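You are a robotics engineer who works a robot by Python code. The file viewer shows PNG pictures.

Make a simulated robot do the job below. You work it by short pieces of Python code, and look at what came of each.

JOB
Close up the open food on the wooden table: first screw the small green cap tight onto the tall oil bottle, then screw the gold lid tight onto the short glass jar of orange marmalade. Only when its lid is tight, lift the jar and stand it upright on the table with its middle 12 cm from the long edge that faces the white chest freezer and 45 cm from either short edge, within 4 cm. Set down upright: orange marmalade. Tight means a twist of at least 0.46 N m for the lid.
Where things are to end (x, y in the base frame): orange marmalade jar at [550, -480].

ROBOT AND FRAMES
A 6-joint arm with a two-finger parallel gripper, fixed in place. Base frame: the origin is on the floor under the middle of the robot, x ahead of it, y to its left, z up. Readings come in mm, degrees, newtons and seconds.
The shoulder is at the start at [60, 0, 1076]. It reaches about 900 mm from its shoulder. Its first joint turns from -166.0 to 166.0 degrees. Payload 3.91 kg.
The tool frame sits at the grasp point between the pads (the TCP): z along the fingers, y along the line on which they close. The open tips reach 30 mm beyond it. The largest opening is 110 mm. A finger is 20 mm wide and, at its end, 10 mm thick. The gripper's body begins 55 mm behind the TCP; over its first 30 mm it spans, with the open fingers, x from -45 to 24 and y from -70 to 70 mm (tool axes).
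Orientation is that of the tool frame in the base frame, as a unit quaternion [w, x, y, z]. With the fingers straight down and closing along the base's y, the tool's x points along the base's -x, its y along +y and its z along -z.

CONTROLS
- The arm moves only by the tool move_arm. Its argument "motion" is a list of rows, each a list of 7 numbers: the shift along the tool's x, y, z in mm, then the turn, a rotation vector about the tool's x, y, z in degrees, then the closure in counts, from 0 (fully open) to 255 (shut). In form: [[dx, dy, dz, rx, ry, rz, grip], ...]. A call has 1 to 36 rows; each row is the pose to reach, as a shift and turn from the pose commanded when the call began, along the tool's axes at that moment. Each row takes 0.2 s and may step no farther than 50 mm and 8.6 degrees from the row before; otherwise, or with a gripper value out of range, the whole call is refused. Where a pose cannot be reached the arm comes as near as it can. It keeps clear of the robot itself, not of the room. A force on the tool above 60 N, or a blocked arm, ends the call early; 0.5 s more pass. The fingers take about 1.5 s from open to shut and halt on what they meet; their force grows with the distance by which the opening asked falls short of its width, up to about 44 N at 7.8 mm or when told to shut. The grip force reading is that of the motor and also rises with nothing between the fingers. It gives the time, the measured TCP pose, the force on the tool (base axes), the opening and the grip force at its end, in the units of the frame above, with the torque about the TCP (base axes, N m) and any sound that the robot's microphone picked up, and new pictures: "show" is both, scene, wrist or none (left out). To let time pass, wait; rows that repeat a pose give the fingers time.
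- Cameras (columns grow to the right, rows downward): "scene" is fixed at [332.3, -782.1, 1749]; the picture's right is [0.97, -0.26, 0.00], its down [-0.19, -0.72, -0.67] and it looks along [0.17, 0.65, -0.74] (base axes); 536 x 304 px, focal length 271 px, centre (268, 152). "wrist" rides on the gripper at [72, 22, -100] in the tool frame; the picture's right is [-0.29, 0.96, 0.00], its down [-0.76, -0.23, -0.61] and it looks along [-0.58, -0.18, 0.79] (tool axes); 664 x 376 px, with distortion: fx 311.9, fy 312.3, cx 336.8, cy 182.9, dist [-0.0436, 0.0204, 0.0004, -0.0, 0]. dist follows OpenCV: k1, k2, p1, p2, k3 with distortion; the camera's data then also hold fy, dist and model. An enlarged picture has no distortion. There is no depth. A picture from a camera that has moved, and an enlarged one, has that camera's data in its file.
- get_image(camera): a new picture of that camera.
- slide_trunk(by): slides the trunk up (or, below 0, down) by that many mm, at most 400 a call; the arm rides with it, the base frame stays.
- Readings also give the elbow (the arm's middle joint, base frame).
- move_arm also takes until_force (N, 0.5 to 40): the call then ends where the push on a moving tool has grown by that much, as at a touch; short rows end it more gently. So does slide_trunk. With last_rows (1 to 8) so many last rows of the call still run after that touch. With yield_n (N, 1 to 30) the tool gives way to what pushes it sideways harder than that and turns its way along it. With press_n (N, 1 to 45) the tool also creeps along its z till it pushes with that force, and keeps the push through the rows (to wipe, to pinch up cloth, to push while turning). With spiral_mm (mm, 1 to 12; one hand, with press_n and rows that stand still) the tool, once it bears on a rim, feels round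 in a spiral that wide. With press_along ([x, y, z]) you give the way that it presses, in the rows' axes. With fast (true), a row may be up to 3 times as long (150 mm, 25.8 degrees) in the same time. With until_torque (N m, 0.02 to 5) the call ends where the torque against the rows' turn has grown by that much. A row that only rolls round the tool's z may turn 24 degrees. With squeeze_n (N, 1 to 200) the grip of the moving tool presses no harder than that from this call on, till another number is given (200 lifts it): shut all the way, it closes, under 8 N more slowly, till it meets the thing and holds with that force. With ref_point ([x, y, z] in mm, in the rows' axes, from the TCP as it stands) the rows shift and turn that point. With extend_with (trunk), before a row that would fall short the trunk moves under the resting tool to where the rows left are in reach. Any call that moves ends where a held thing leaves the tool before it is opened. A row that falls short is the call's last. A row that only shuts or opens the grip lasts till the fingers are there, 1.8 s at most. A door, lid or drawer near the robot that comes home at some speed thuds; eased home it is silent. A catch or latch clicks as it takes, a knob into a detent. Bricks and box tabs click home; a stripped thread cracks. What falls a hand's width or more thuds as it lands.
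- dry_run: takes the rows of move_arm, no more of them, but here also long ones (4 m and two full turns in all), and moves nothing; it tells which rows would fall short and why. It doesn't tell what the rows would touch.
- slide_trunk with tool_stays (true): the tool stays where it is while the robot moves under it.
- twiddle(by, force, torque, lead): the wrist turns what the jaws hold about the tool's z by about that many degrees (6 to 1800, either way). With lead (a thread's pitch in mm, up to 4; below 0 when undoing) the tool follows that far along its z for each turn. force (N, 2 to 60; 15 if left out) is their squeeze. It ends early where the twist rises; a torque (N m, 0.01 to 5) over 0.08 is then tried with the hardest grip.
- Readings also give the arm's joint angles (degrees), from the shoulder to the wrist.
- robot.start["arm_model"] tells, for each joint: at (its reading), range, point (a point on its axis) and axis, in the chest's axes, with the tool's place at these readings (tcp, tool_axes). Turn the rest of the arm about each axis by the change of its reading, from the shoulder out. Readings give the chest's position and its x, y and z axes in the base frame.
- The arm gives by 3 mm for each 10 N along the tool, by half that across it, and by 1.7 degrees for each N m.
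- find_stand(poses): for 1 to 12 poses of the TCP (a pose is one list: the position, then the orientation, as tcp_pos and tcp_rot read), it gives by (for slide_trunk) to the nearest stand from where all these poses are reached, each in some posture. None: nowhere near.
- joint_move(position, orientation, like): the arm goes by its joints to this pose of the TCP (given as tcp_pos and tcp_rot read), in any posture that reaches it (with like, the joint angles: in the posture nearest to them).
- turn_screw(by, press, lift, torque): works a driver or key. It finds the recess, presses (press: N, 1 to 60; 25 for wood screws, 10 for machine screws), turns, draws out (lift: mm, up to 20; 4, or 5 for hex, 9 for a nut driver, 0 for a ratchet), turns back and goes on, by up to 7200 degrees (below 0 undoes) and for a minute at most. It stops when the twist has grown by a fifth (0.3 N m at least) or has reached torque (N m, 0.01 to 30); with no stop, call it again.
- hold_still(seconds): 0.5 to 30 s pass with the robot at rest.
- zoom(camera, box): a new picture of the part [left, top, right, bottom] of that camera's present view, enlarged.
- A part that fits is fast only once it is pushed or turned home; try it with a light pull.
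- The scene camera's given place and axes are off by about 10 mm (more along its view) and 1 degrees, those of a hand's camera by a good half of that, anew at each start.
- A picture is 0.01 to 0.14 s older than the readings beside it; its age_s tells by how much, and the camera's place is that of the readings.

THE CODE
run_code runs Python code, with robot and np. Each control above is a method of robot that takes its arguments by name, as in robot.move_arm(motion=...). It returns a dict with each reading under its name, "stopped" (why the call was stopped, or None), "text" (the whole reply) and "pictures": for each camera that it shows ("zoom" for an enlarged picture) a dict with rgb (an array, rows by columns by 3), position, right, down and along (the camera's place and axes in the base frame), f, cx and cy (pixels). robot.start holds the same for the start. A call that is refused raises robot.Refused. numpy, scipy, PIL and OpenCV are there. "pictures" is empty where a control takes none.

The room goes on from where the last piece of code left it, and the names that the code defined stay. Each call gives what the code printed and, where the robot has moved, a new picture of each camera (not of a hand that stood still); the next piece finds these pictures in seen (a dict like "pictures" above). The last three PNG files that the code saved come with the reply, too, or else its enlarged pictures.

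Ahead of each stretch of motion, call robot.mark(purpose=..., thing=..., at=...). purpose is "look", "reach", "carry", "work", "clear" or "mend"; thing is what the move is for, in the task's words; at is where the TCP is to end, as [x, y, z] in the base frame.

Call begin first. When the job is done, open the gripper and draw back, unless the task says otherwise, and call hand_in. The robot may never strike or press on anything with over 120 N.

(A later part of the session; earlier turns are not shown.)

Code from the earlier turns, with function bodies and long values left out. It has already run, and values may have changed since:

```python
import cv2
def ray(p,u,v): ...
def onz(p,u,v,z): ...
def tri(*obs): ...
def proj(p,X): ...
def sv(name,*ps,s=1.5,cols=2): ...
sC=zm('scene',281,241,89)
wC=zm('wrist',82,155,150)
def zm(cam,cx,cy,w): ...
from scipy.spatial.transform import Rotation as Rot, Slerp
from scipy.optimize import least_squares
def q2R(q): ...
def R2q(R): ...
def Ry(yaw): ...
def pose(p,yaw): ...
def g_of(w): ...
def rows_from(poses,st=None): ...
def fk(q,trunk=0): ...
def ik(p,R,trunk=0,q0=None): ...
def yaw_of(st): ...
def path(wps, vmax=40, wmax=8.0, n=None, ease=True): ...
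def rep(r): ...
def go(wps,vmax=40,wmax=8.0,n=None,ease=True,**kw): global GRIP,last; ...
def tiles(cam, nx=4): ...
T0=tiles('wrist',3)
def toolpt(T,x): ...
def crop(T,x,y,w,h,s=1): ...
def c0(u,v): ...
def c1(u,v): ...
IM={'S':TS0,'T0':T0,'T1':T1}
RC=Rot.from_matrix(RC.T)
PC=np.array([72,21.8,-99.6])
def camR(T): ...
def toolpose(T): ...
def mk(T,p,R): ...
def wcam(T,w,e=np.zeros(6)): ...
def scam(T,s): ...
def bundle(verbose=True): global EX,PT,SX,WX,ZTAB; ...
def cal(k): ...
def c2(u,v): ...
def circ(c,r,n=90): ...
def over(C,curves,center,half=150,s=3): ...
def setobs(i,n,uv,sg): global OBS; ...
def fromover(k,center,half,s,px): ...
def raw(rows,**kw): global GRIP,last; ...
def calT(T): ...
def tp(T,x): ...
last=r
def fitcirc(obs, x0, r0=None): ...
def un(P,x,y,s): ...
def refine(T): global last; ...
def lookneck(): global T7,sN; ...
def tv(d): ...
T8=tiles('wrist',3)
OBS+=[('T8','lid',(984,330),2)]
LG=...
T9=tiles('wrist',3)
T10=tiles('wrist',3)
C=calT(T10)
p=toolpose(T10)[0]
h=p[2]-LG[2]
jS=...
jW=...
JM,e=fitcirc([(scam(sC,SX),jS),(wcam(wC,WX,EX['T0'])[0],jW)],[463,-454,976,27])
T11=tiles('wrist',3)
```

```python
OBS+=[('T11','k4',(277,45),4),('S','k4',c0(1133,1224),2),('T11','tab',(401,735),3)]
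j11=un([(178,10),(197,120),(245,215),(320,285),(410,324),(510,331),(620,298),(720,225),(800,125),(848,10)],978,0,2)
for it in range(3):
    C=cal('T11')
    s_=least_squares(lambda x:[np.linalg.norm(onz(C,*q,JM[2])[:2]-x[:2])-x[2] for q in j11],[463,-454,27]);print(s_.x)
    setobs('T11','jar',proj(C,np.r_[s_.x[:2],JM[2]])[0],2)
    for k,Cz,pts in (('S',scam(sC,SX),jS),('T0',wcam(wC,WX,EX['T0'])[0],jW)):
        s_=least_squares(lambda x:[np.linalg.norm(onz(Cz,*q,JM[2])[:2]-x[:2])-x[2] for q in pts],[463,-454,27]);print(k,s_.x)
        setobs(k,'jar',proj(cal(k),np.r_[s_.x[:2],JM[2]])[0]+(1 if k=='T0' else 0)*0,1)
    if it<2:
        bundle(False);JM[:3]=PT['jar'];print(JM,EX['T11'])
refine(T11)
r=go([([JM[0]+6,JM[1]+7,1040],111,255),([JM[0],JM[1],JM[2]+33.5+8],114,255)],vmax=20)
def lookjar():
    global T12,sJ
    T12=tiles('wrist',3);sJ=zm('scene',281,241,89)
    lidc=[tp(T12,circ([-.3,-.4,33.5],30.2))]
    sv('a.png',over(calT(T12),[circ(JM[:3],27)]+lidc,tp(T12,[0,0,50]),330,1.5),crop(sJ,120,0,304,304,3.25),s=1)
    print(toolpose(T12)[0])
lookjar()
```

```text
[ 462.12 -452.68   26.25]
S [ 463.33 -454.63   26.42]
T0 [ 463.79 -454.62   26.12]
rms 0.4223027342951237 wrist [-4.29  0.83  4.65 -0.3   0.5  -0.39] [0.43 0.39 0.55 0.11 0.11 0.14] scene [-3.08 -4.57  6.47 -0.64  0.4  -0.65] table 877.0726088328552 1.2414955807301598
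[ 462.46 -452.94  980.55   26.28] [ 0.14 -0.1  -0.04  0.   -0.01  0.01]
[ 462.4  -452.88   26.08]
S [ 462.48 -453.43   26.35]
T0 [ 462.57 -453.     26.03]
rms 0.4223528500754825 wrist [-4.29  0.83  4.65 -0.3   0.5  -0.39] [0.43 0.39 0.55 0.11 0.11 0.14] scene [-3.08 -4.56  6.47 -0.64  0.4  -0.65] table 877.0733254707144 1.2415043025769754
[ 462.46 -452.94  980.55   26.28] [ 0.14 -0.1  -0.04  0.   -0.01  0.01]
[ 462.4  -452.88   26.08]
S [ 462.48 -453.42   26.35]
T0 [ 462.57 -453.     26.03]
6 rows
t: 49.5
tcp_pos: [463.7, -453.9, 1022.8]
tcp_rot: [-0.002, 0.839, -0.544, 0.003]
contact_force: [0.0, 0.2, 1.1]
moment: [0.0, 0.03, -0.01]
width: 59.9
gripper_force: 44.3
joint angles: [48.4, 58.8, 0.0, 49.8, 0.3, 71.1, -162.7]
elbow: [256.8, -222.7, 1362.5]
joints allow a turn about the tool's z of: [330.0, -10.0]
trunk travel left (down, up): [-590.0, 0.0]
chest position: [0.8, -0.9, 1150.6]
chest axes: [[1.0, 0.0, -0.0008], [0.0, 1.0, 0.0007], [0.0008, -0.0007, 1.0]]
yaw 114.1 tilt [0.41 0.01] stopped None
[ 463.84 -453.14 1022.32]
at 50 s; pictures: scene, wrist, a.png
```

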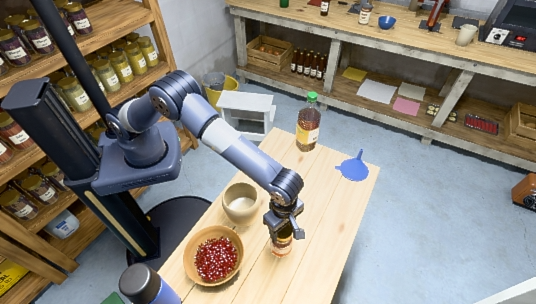

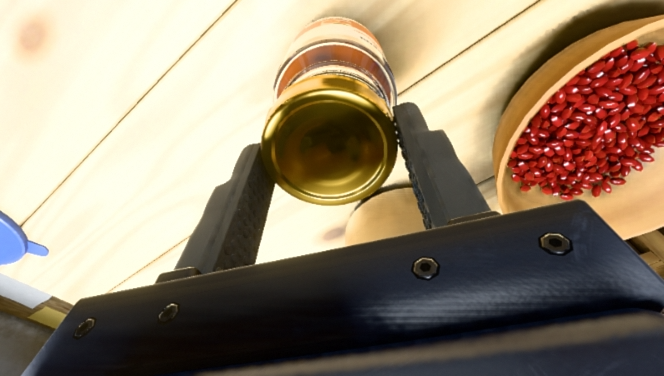

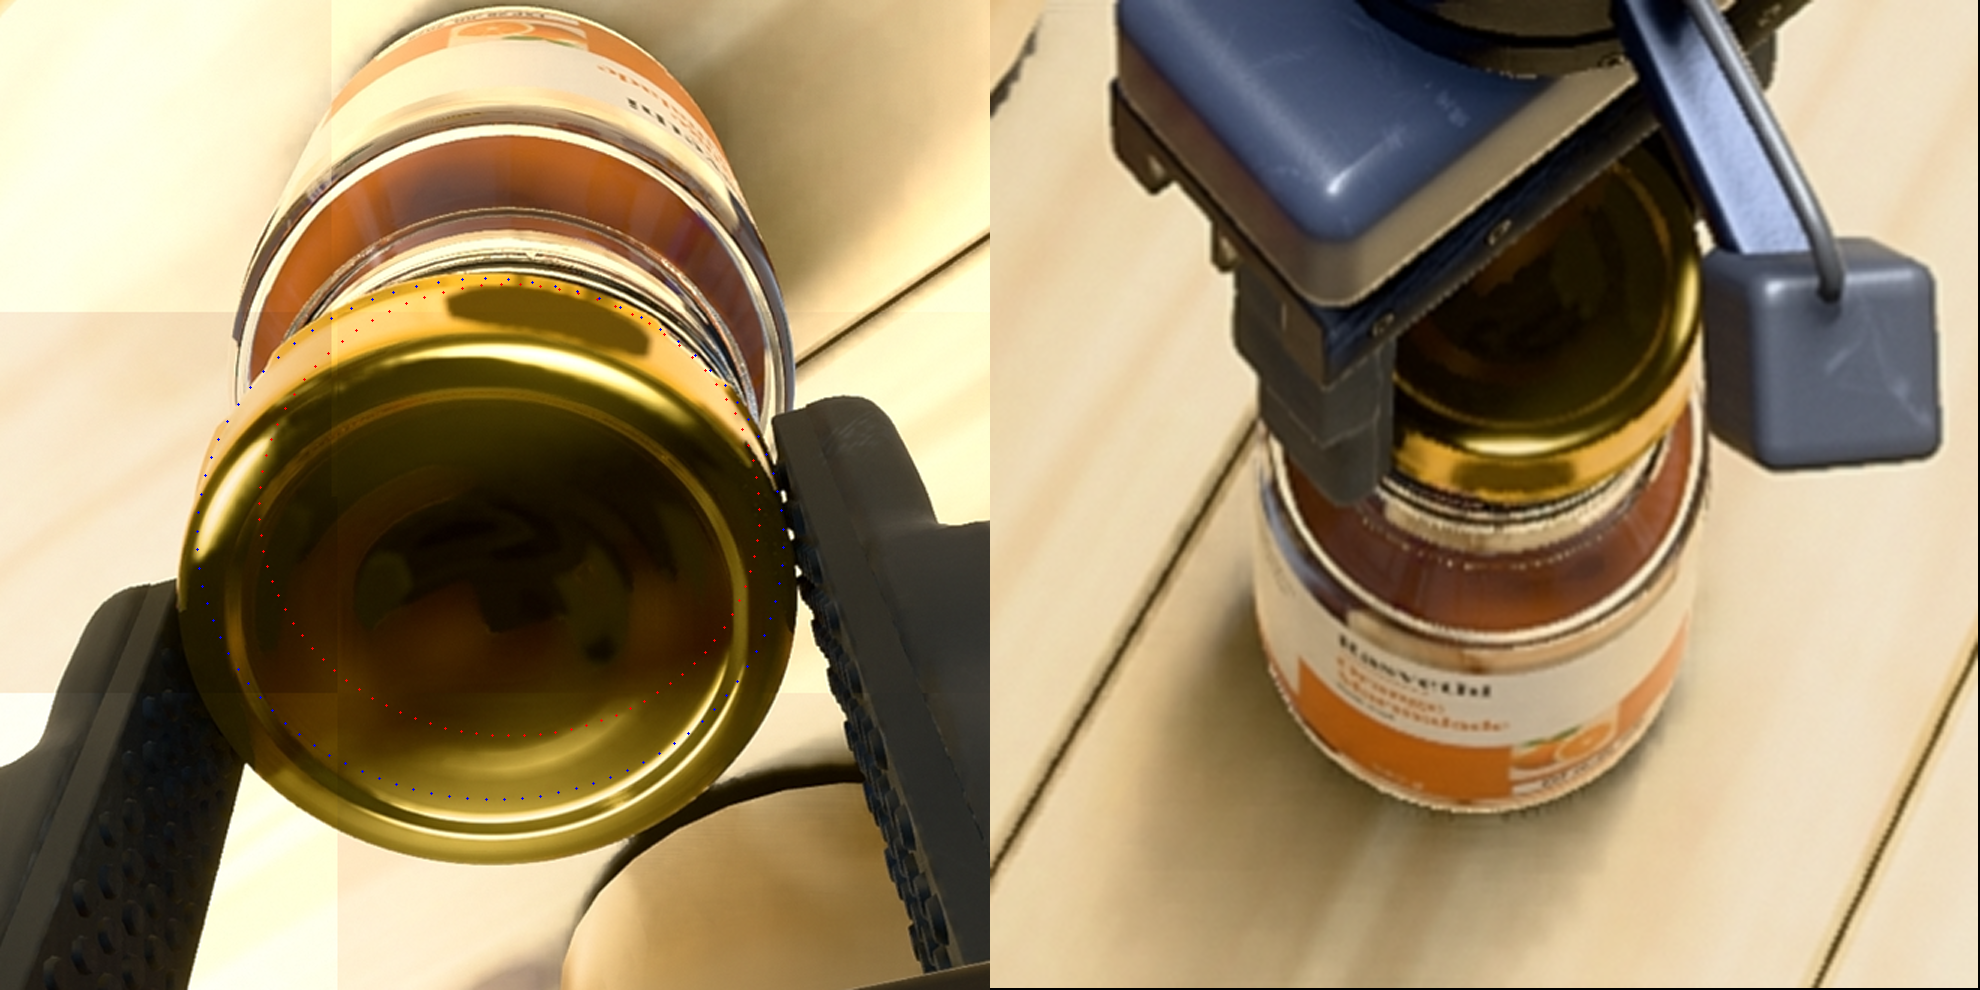

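```python
CJ=scam(sJ,SX)
lidc=[tp(T12,circ([-.3,-.4,33.5],30.4)),tp(T12,circ([-.3,-.4,21.7],24.5))]
R=camR(T12)*RC.inv();print(np.array(T12['position'])-R.apply(PC),np.degrees(R.apply([0,0,1])[:2]))
R=camR(T10)*RC.inv();print('at grasp',np.degrees(R.apply([0,0,1])[:2]))
jc=[circ([JM[0],JM[1],ZTAB+3],34.5),circ([JM[0],JM[1],JM[2]-17],27.5)]
sv('a.png',over(CJ,lidc+jc,JM[:3]-[0,0,20],120,4),over(calT(T12),jc,tp(T12,[0,0,50]),320,1.5),s=1)
```

```text
[ 463.98 -452.38 1021.84] [ 0.28 -0.01]
at grasp [ 0.28 -0.08]
at 50 s; pictures: a.png
```

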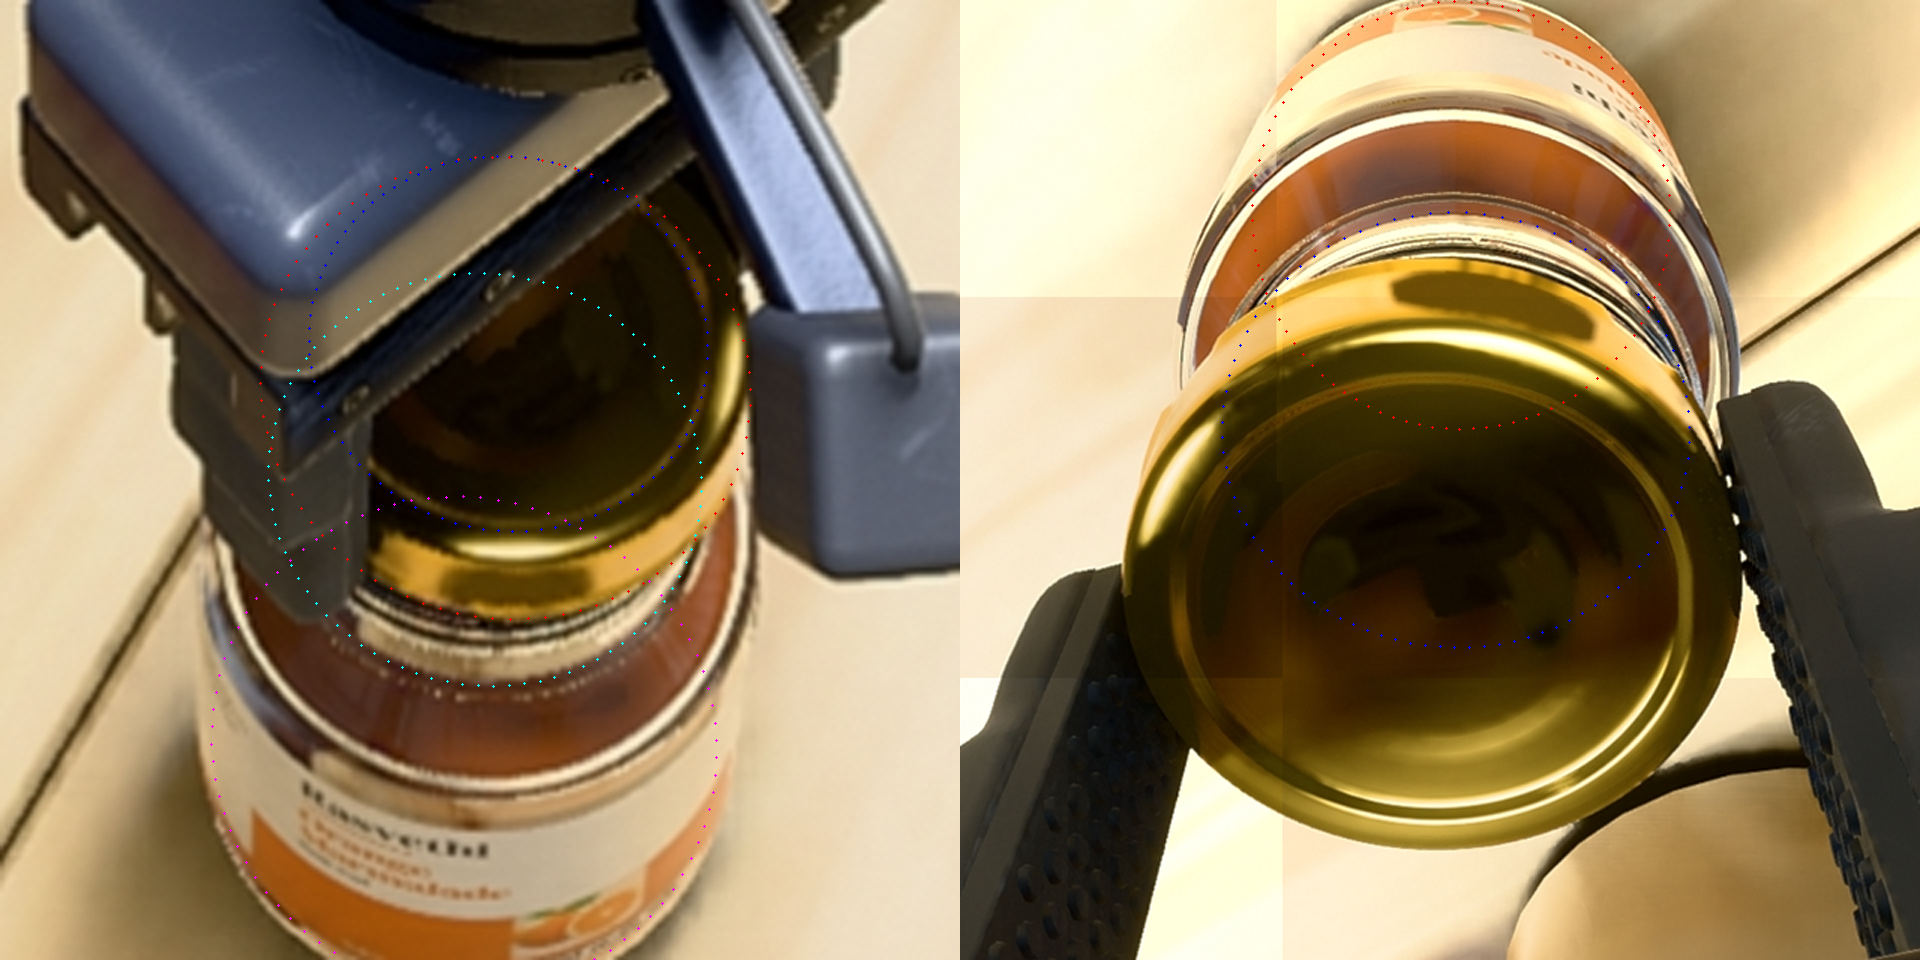

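```python
refine(T12);p=np.array(last['tcp_pos'])
r=go([([p[0]-1.7,p[1]-0.2,1016.5],114,255)],vmax=4)
lookjar()
C=calT(T12);p=toolpose(T12)[0]
jt=[tp(T12,circ([-.3,-.4,p[2]-ZTAB-3],35.3)),tp(T12,circ([-.3,-.4,p[2]-JM[2]+18],29.2))]
jc=[circ([JM[0],JM[1],ZTAB+3],35.3),circ([JM[0],JM[1],JM[2]-18],29.2)]
sv('a.png',over(C,[jt[1],jc[1]],tp(T12,[0,0,70]),220,4)[:1000],s=1)
```

```text
2 rows
t: 50.4
tcp_pos: [460.9, -453.7, 1017.0]
tcp_rot: [-0.001, 0.839, -0.544, -0.002]
contact_force: [0.2, 1.3, -0.4]
moment: [-0.03, 0.0, -0.03]
width: 59.9
gripper_force: 43.4
joint angles: [48.6, 59.5, 0.0, 49.7, 0.0, 71.0, -162.7]
elbow: [256.4, -222.0, 1359.5]
joints allow a turn about the tool's z of: [330.0, -10.0]
trunk travel left (down, up): [-590.0, 0.0]
chest position: [1.6, -0.7, 1149.7]
chest axes: [[1.0, 0.0, -0.0007], [0.0, 1.0, 0.0007], [0.0007, -0.0007, 1.0]]
yaw 114.1 tilt [-0.13  0.22] stopped None
[ 461.18 -454.34 1017.  ]
at 50 s; pictures: scene, wrist, a.png
```

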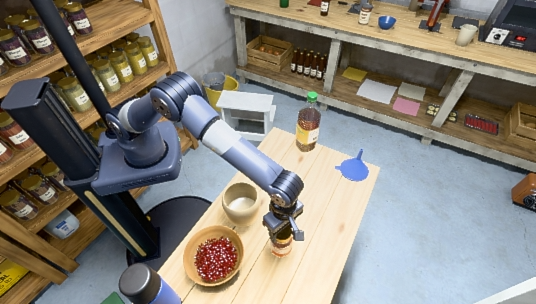

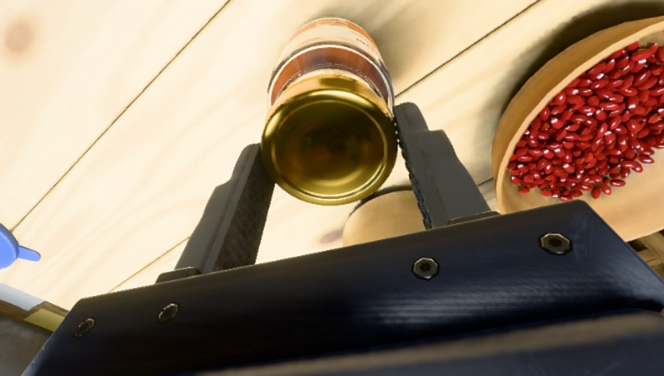

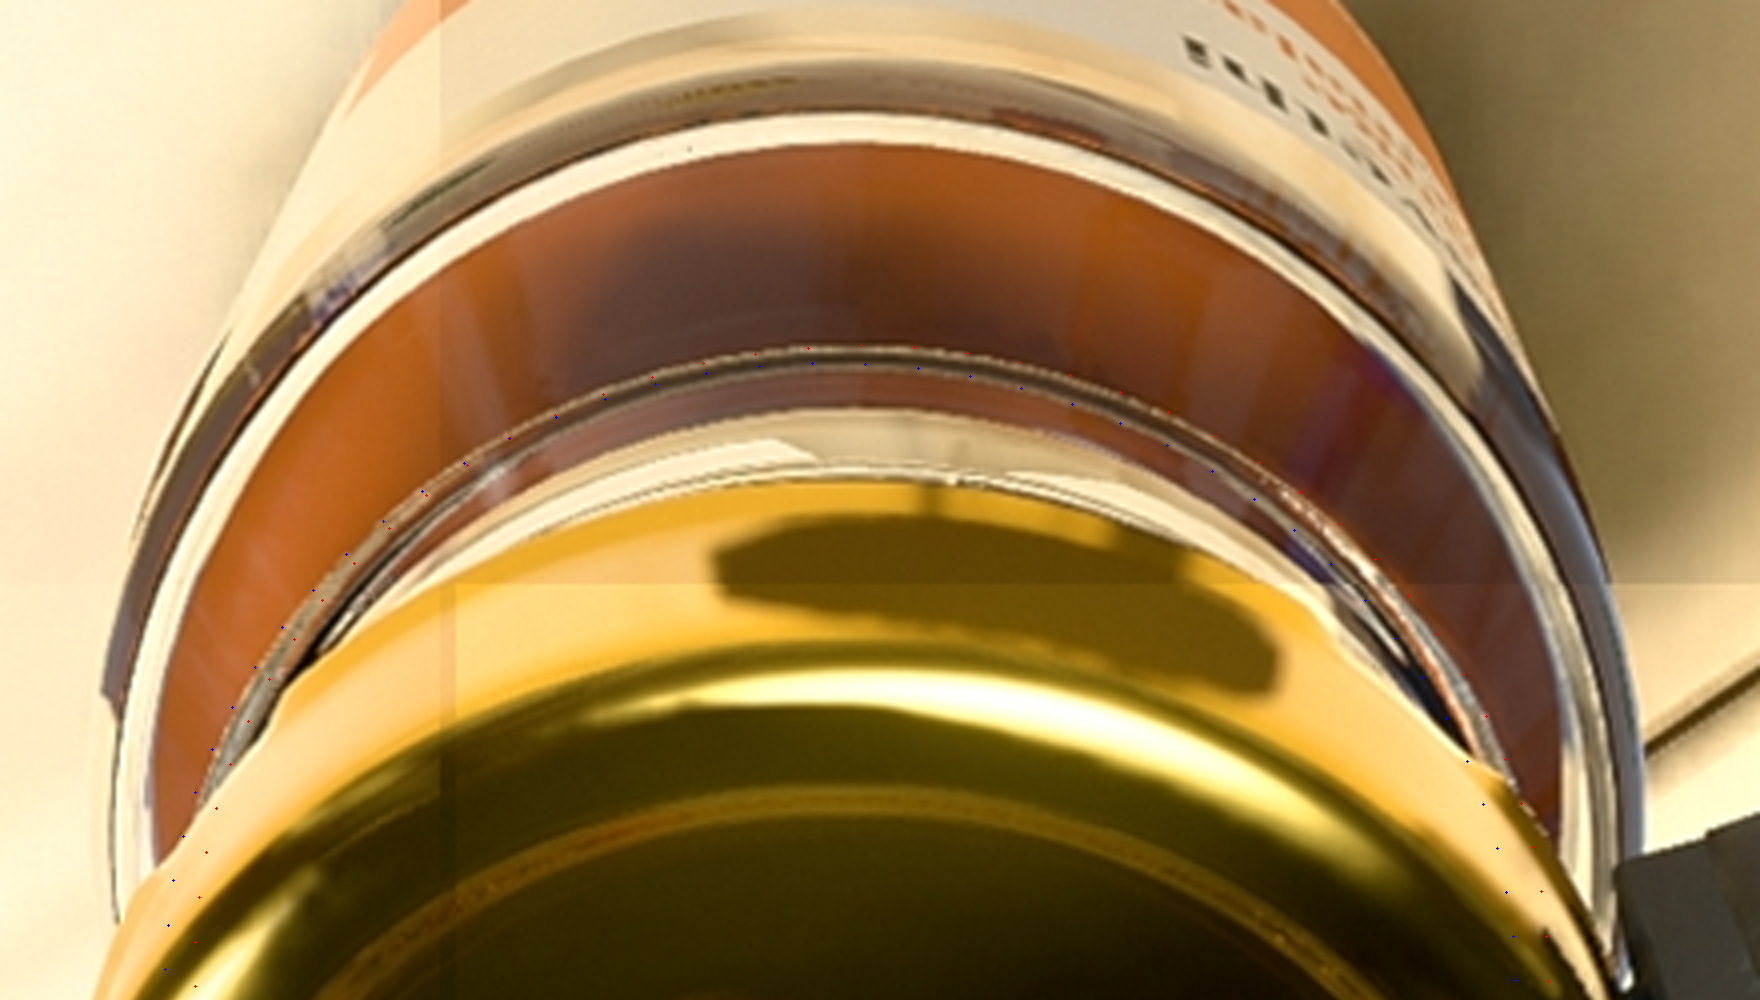

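```python
d=tv([0.4,0.5,0])
sJ0=sJ
r=raw([[d[0],d[1],0,0,0,0,255]]*6,press_n=6)
lookjar()
```

```text
t: 51.7
tcp_pos: [461.6, -453.9, 1005.1]
tcp_rot: [0.0, 0.839, -0.544, -0.001]
contact_force: [-0.4, -0.1, 5.7]
mean force: [-0.37, 0.08, 0.83]
moment: [0.0, -0.03, 0.02]
width: 59.9
gripper_force: 44.1
joint angles: [48.5, 60.2, 0.0, 50.3, -0.1, 69.6, -162.6]
elbow: [261.7, -225.4, 1356.1]
joints allow a turn about the tool's z of: [330.0, -10.0]
trunk travel left (down, up): [-590.0, 0.0]
chest position: [1.3, -0.4, 1149.8]
chest axes: [[1.0, 0.0, -0.0004], [0.0, 1.0, 0.0005], [0.0004, -0.0005, 1.0]]
yaw 114.1 tilt [-0.1   0.06] stopped None
[ 462.03 -453.83 1004.62]
at 52 s; pictures: scene, wrist, a.png
```

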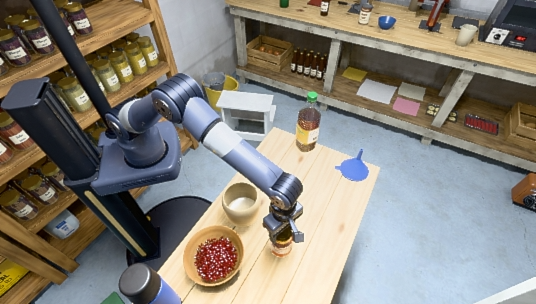

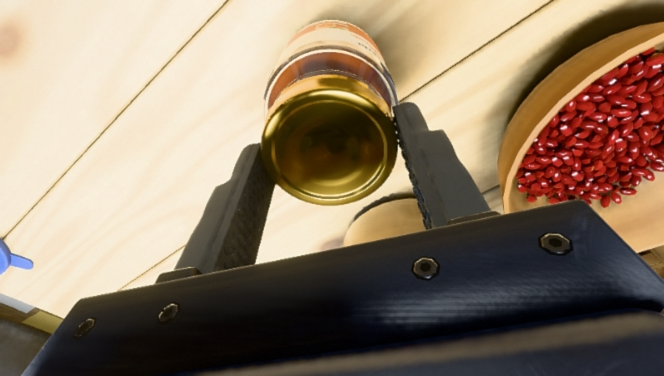

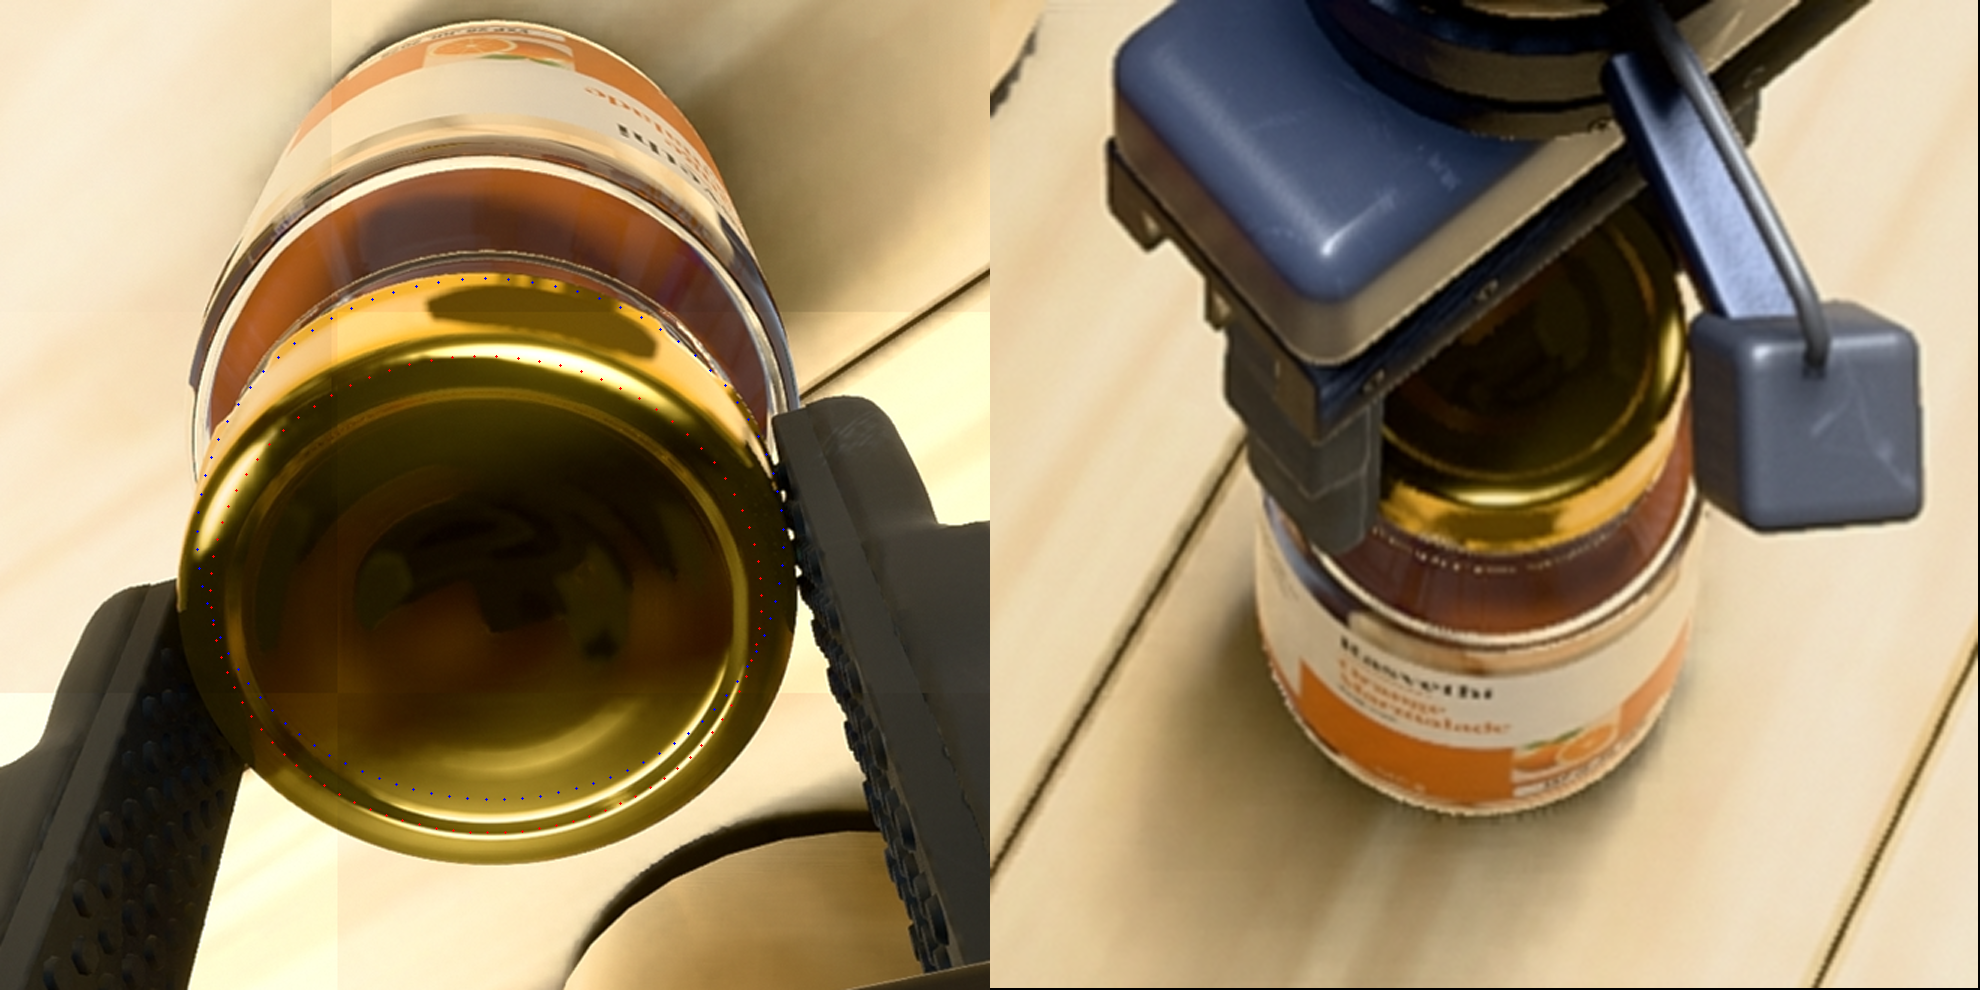

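```python
robot.mark(purpose='work',thing='gold lid',at=[462,-454,1003])
ang=np.cumsum([6,10]+[13]*14+[10,8]+[6]*18)
r=raw([[0,0,0,0,0,a,255] for a in ang],press_n=24,until_torque=0.2)
def lookjar2():
    global wJ,sJ
    w0,s0=wJ,sJ
    wJ=zm('wrist',330,105,372);sJ=zm('scene',281,241,89)
    sv('a.png',crop(w0,160,0,344,376,2),crop(wJ,160,0,344,376,2),crop(s0,130,0,280,304,2.45),crop(sJ,130,0,280,304,2.45),s=1)
wJ=zm('wrist',330,105,372)
lookjar2()
```

```text
t: 57.4
tcp_pos: [460.7, -456.3, 1003.0]
tcp_rot: [-0.002, 0.94, 0.341, -0.002]
contact_force: [-2.0, -0.1, 1.6]
moment: [0.02, 0.04, 0.01]
width: 59.9
gripper_force: 43.6
joint angles: [48.6, 60.6, 0.0, 49.8, -0.2, 69.8, 91.6]
elbow: [259.6, -226.1, 1355.0]
joints allow a turn about the tool's z of: [80.0, -260.0]
trunk travel left (down, up): [-590.0, 0.0]
chest position: [1.4, -0.5, 1149.3]
chest axes: [[1.0, 0.0002, -0.0005], [-0.0002, 1.0, 0.0006], [0.0005, -0.0006, 1.0]]
stopped in row 26: the torque grew by the amount asked; the commanded pose is now the measured one
yaw -140.1 tilt [-0.29  0.14] stopped stopped in row 26: the torque grew by the amount asked; the commanded pose is now the measured one
at 57 s; pictures: scene, wrist, a.png
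```

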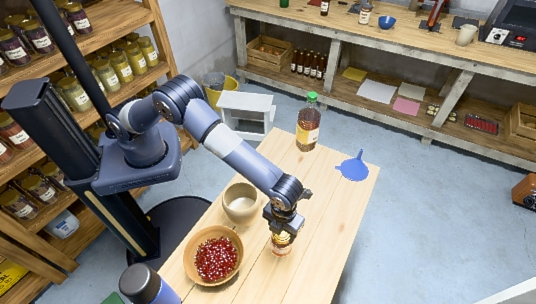

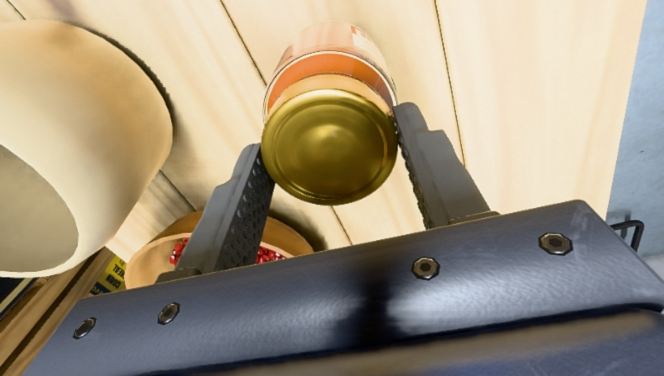

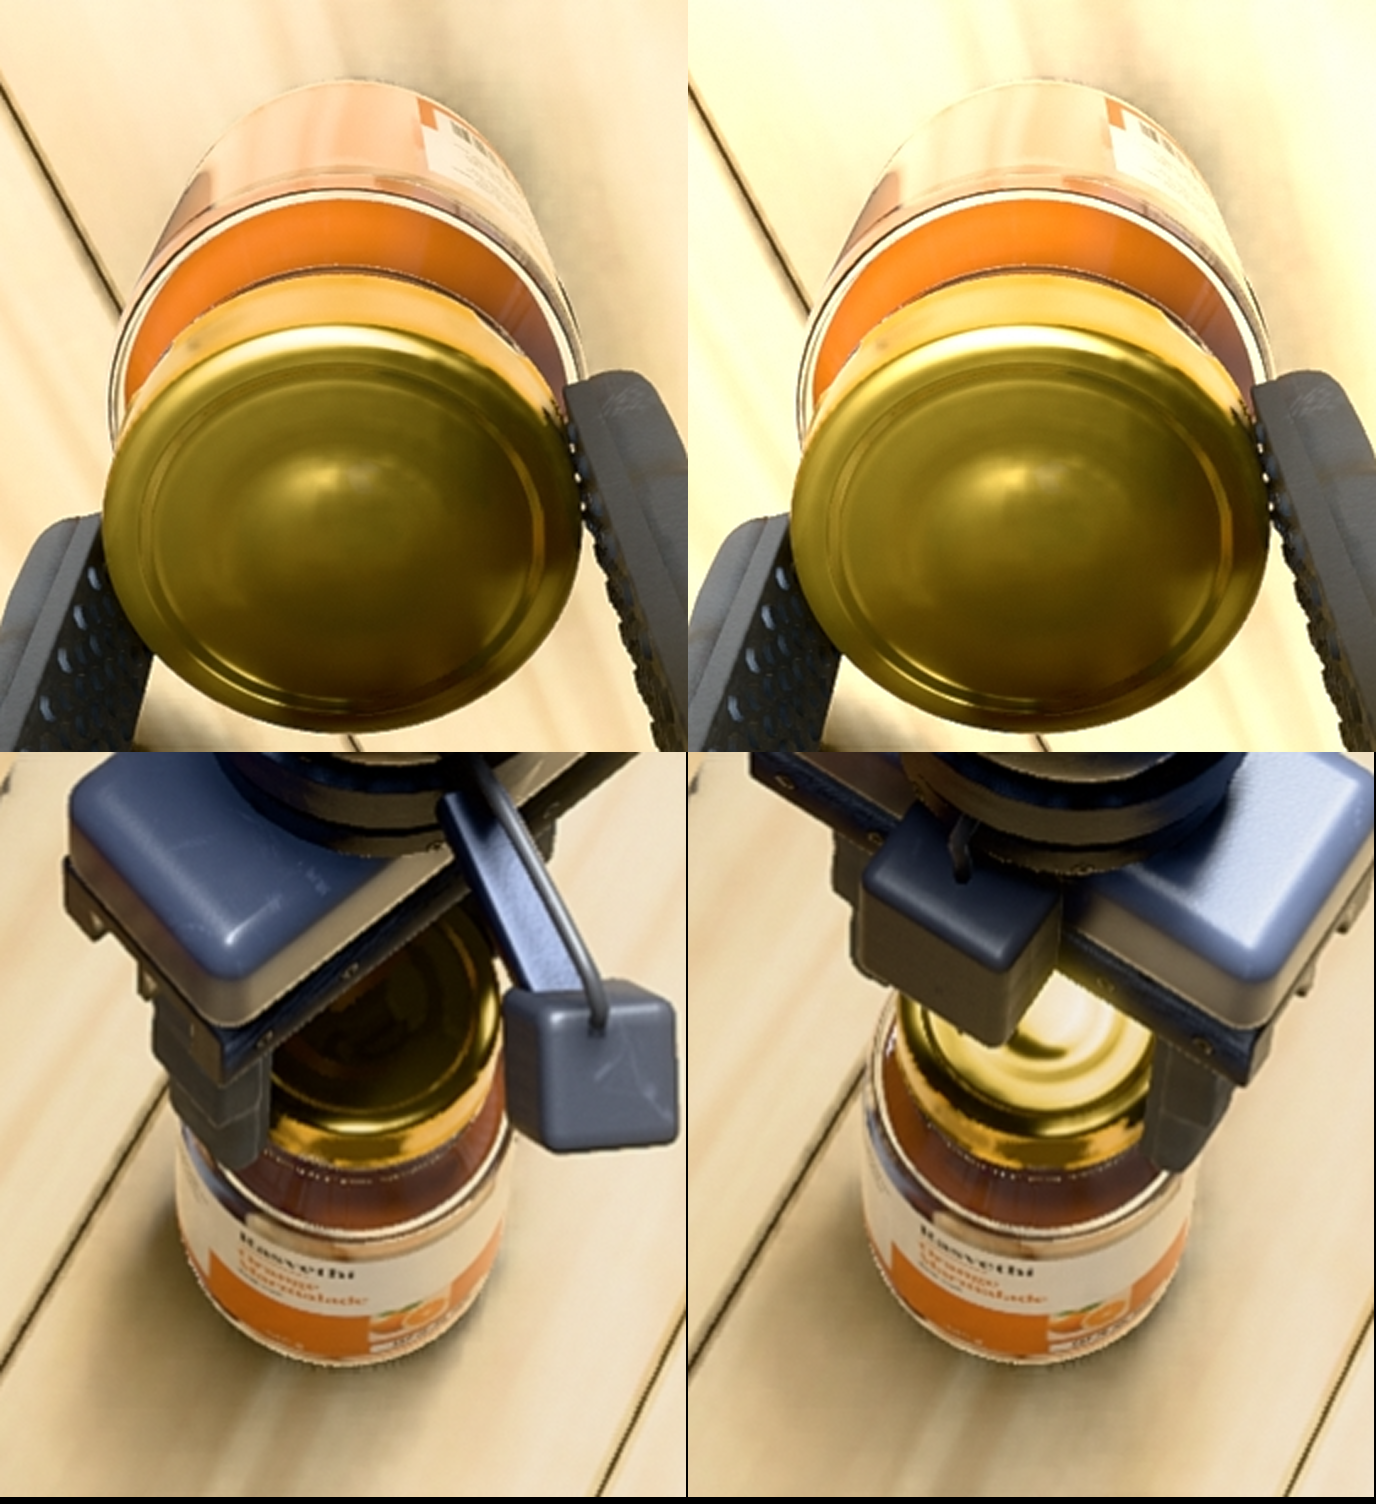

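```python
ang=[0]*5+list(np.arange(1,10)*2.0)
r=raw([[0,0,0,0,0,a,255] for a in ang],press_n=45,until_torque=0.8)
lookjar2()
g=robot.get_image(camera='wrist');print(g.keys(),g['text'])
```

```text
t: 61.6
tcp_pos: [460.9, -455.0, 1003.3]
tcp_rot: [0.002, 0.98, 0.201, -0.001]
contact_force: [-4.4, 4.3, 46.0]
moment: [0.38, 0.15, 0.58]
width: 59.8
gripper_force: 43.6
joint angles: [48.6, 61.2, 0.0, 49.3, -0.2, 69.5, 108.4]
elbow: [260.2, -228.9, 1353.0]
joints allow a turn about the tool's z of: [60.0, -280.0]
trunk travel left (down, up): [-590.0, 0.0]
chest position: [-1.1, 1.4, 1150.4]
chest axes: [[1.0, 0.0, 0.0015], [0.0, 1.0, -0.0016], [-0.0015, 0.0016, 1.0]]
yaw -156.8 tilt [-0.07 -0.25] stopped None
dict_keys(['stopped', 'text', 'taken', 'pictures']) taken
at 62 s; pictures: scene, wrist, a.png
```

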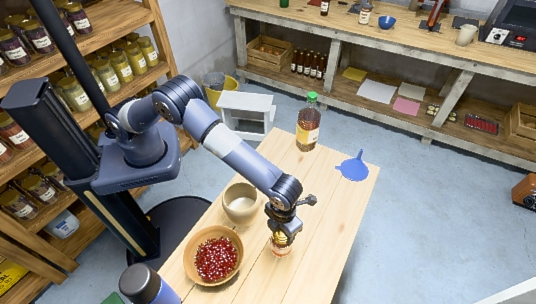

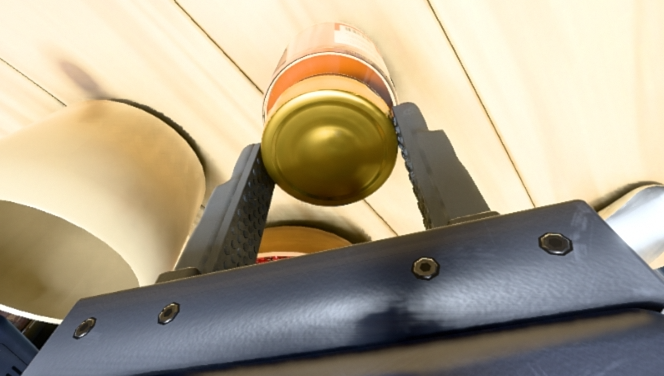

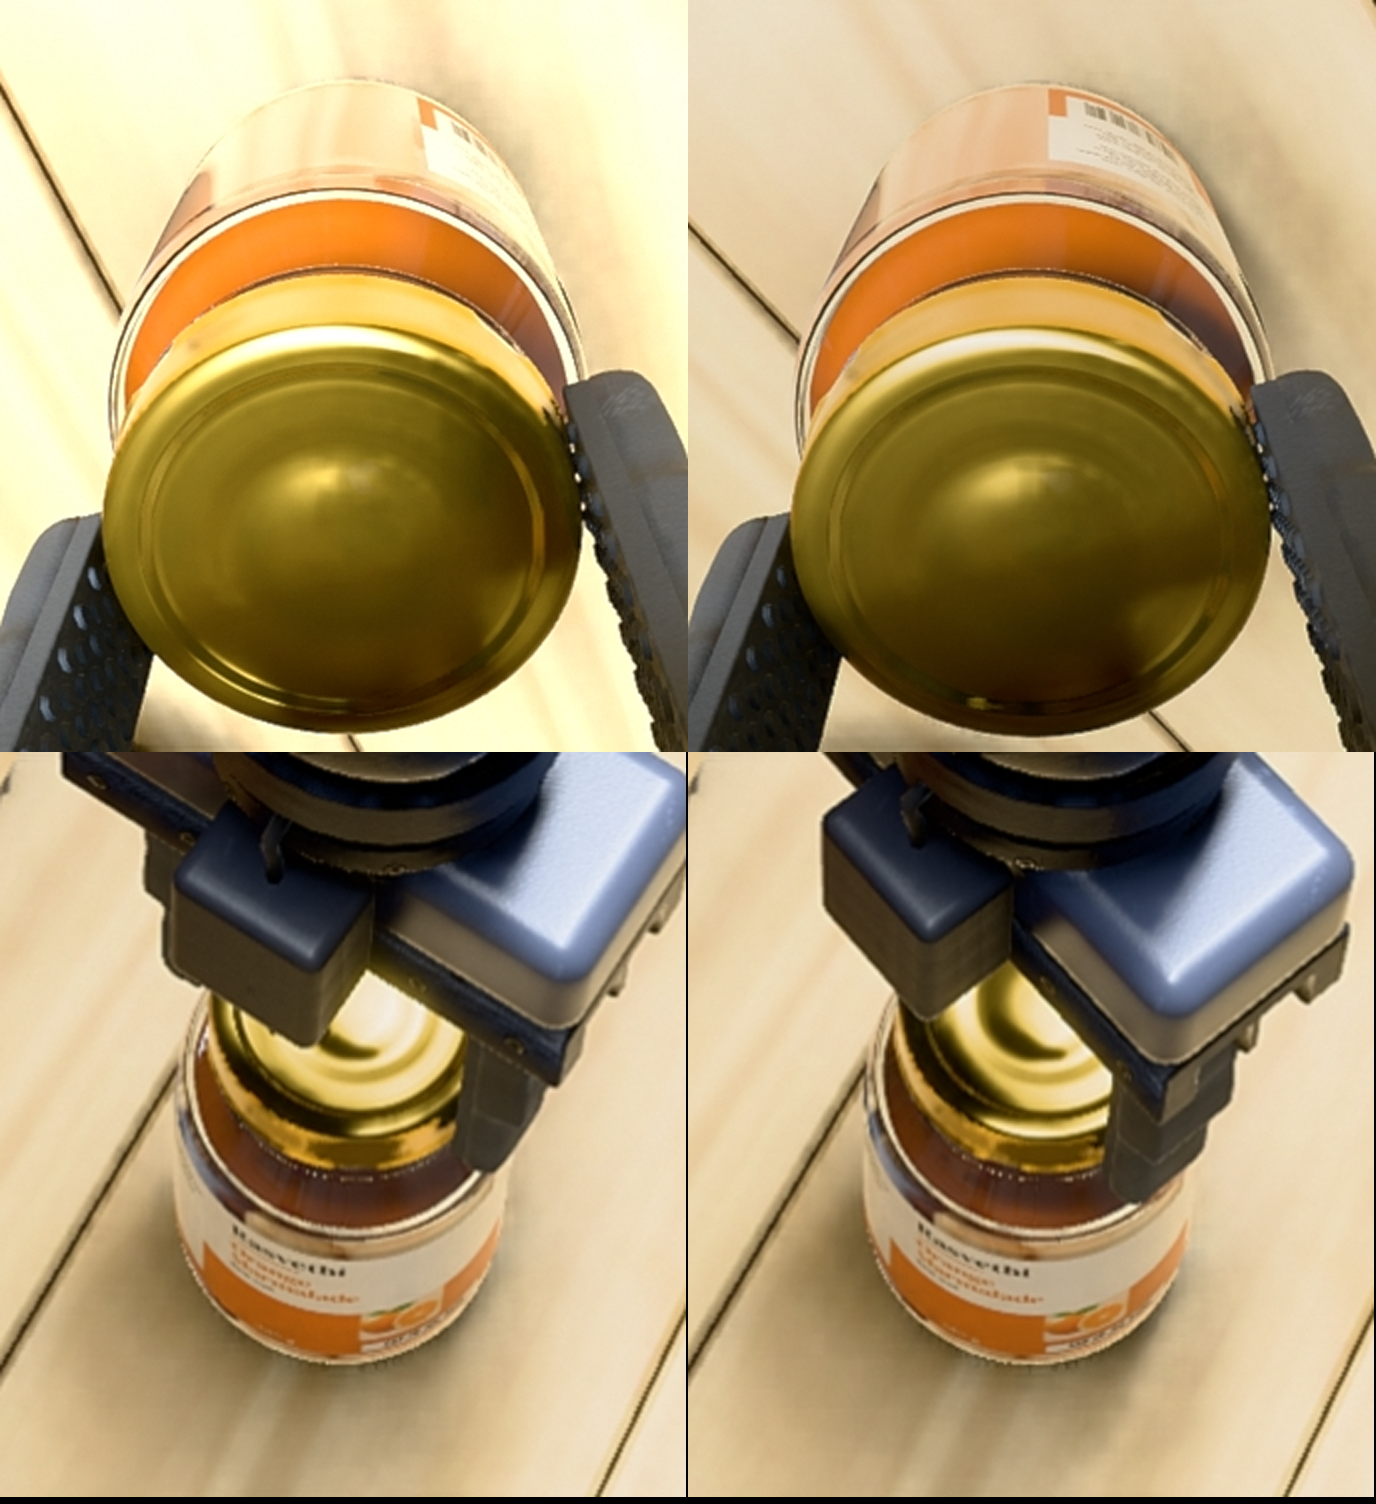

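```python
ang=list(np.arange(1,6)*1.8)
r=raw([[0,0,0,0,0,a,255] for a in ang],press_n=45)
lookjar2()
```

```text
t: 63.0
tcp_pos: [462.8, -455.8, 1002.2]
tcp_rot: [0.001, 0.993, 0.122, -0.001]
contact_force: [-1.4, 3.9, 44.8]
moment: [0.34, 0.12, 0.53]
width: 59.8
gripper_force: 43.3
joint angles: [48.5, 61.2, 0.0, 49.2, -0.2, 69.5, 117.5]
elbow: [263.3, -229.0, 1351.4]
joints allow a turn about the tool's z of: [50.0, -290.0]
trunk travel left (down, up): [-590.0, 0.0]
chest position: [-1.0, 1.4, 1150.4]
chest axes: [[1.0, 0.0, 0.0015], [0.0, 1.0, -0.0016], [-0.0015, 0.0016, 1.0]]
yaw -166.0 tilt [-0.1  -0.13] stopped None
at 63 s; pictures: scene, wrist, a.png
```

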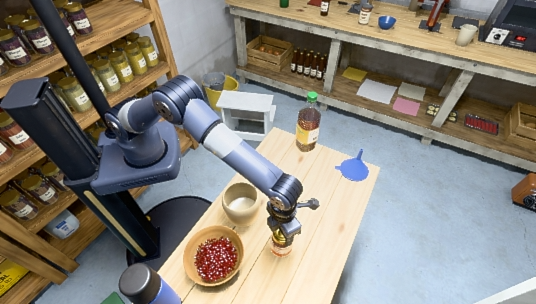

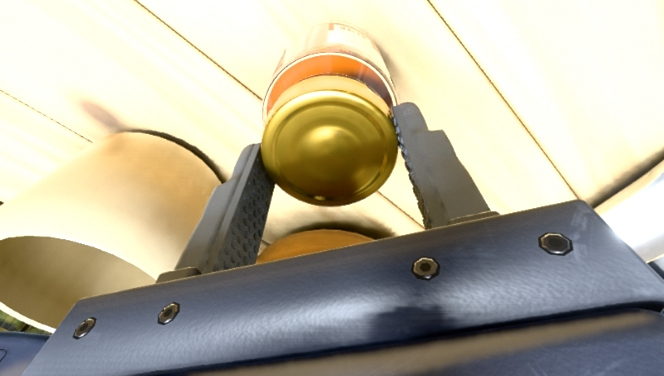

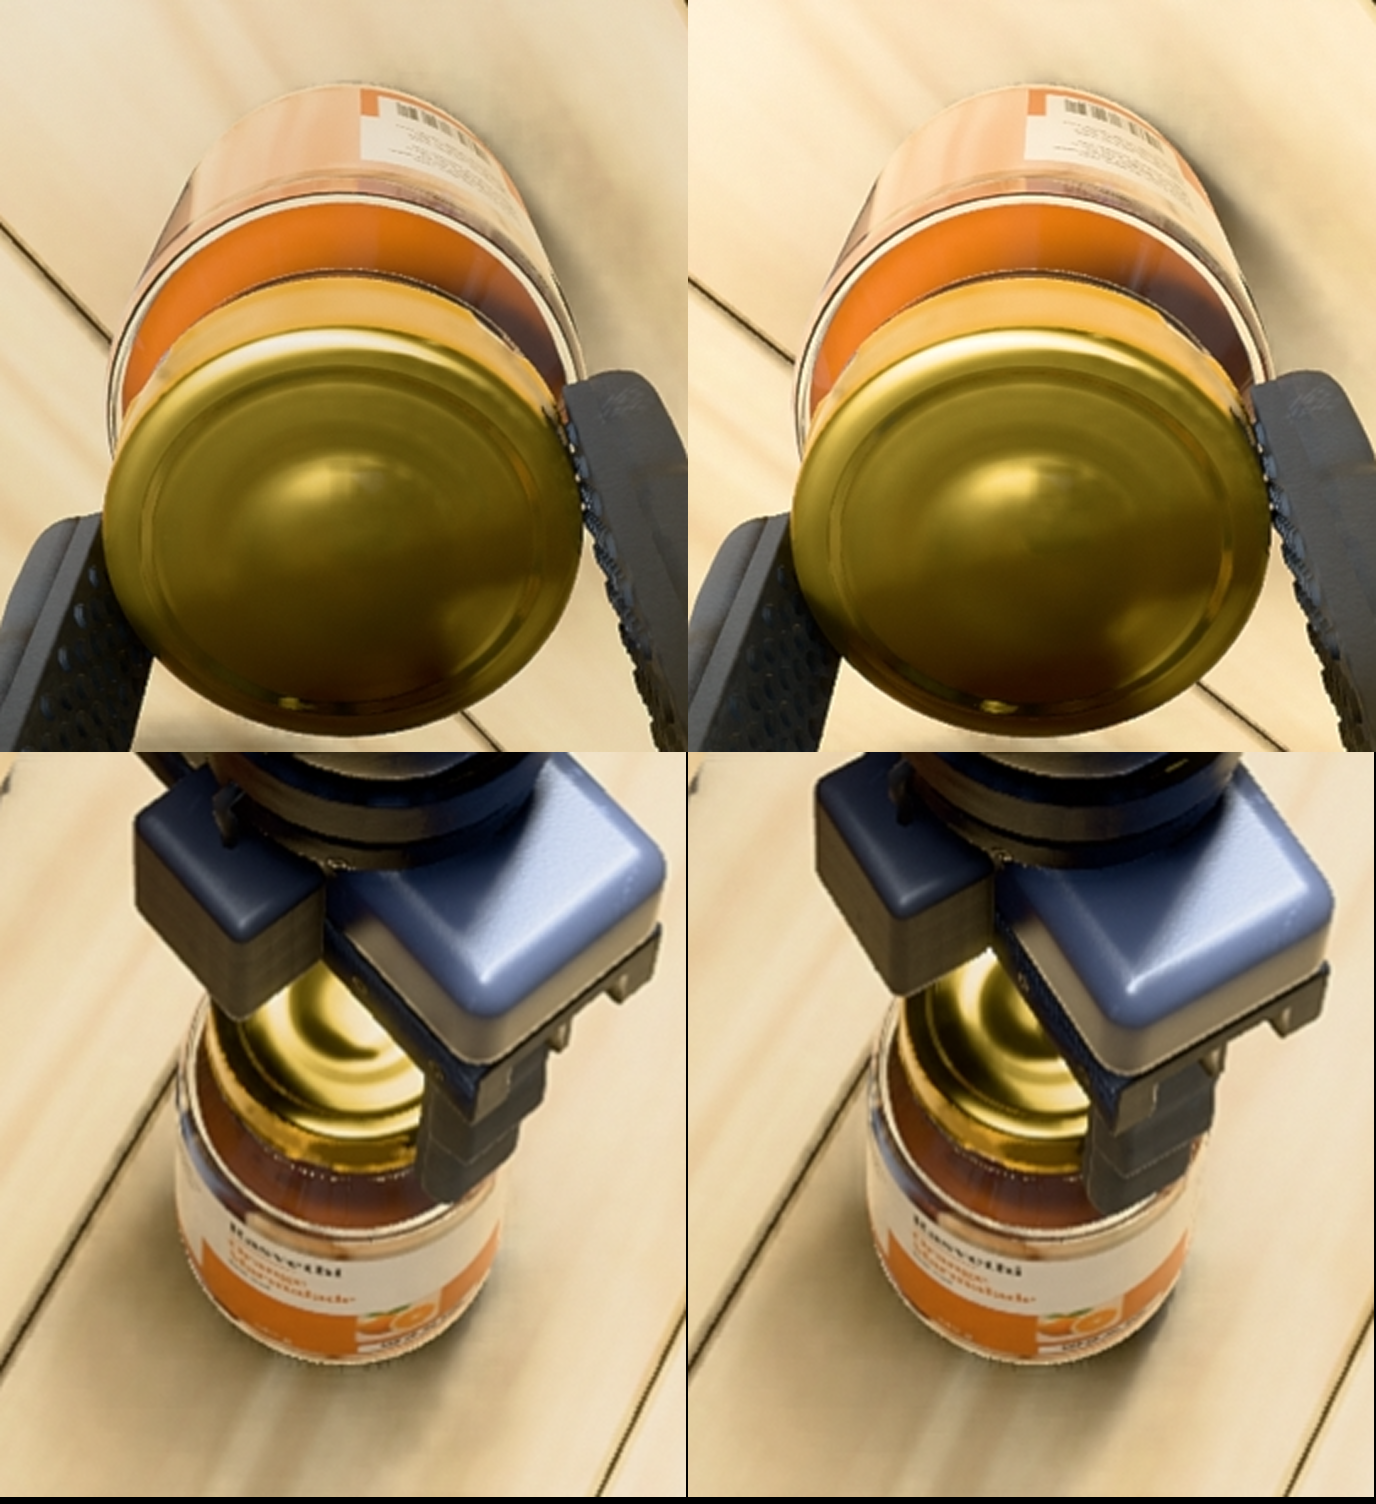

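```python
def label_angle(w):
    # azimuth of the label's edge in the tool frame
    Cw=mk(w,PC+WX[:3],Rot.from_rotvec(WX[3:],degrees=True)*RC)
    A=np.radians(np.arange(-40,70,0.1));Z=np.arange(70,116,1.0)
    P=np.array([[37.5*np.cos(a)-.3,37.5*np.sin(a)-.4,z] for z in Z for a in A])
    uv=proj(Cw,P).reshape(len(Z),len(A),2).astype(np.float32)
    return cv2.resize(cv2.remap(w['rgb'],uv[...,0],uv[...,1],cv2.INTER_CUBIC),None,fx=1,fy=4)
strips=[label_angle(wJ)]
ang=list(np.arange(1,7)*2.0)
r=raw([[0,0,0,0,0,a,255] for a in ang],press_n=45)
lookjar2();strips.append(label_angle(wJ));sv('b.png',*strips,s=1,cols=1)
```

```text
t: 64.5
tcp_pos: [462.0, -456.2, 1003.1]
tcp_rot: [0.003, 1.0, 0.022, 0.004]
contact_force: [-0.5, 0.8, 43.7]
moment: [0.13, -0.03, 0.61]
width: 59.8
gripper_force: 43.5
joint angles: [48.6, 61.1, 0.0, 49.4, 0.0, 69.0, 128.9]
elbow: [261.9, -231.4, 1353.8]
joints allow a turn about the tool's z of: [40.0, -300.0]
trunk travel left (down, up): [-590.0, 0.0]
chest position: [-0.7, 1.1, 1150.3]
chest axes: [[1.0, 0.0, 0.0012], [0.0, 1.0, -0.0013], [-0.0012, 0.0013, 1.0]]
yaw -177.5 tilt [ 0.47 -0.33] stopped None
at 64 s; pictures: scene, wrist, a.png, b.png
```

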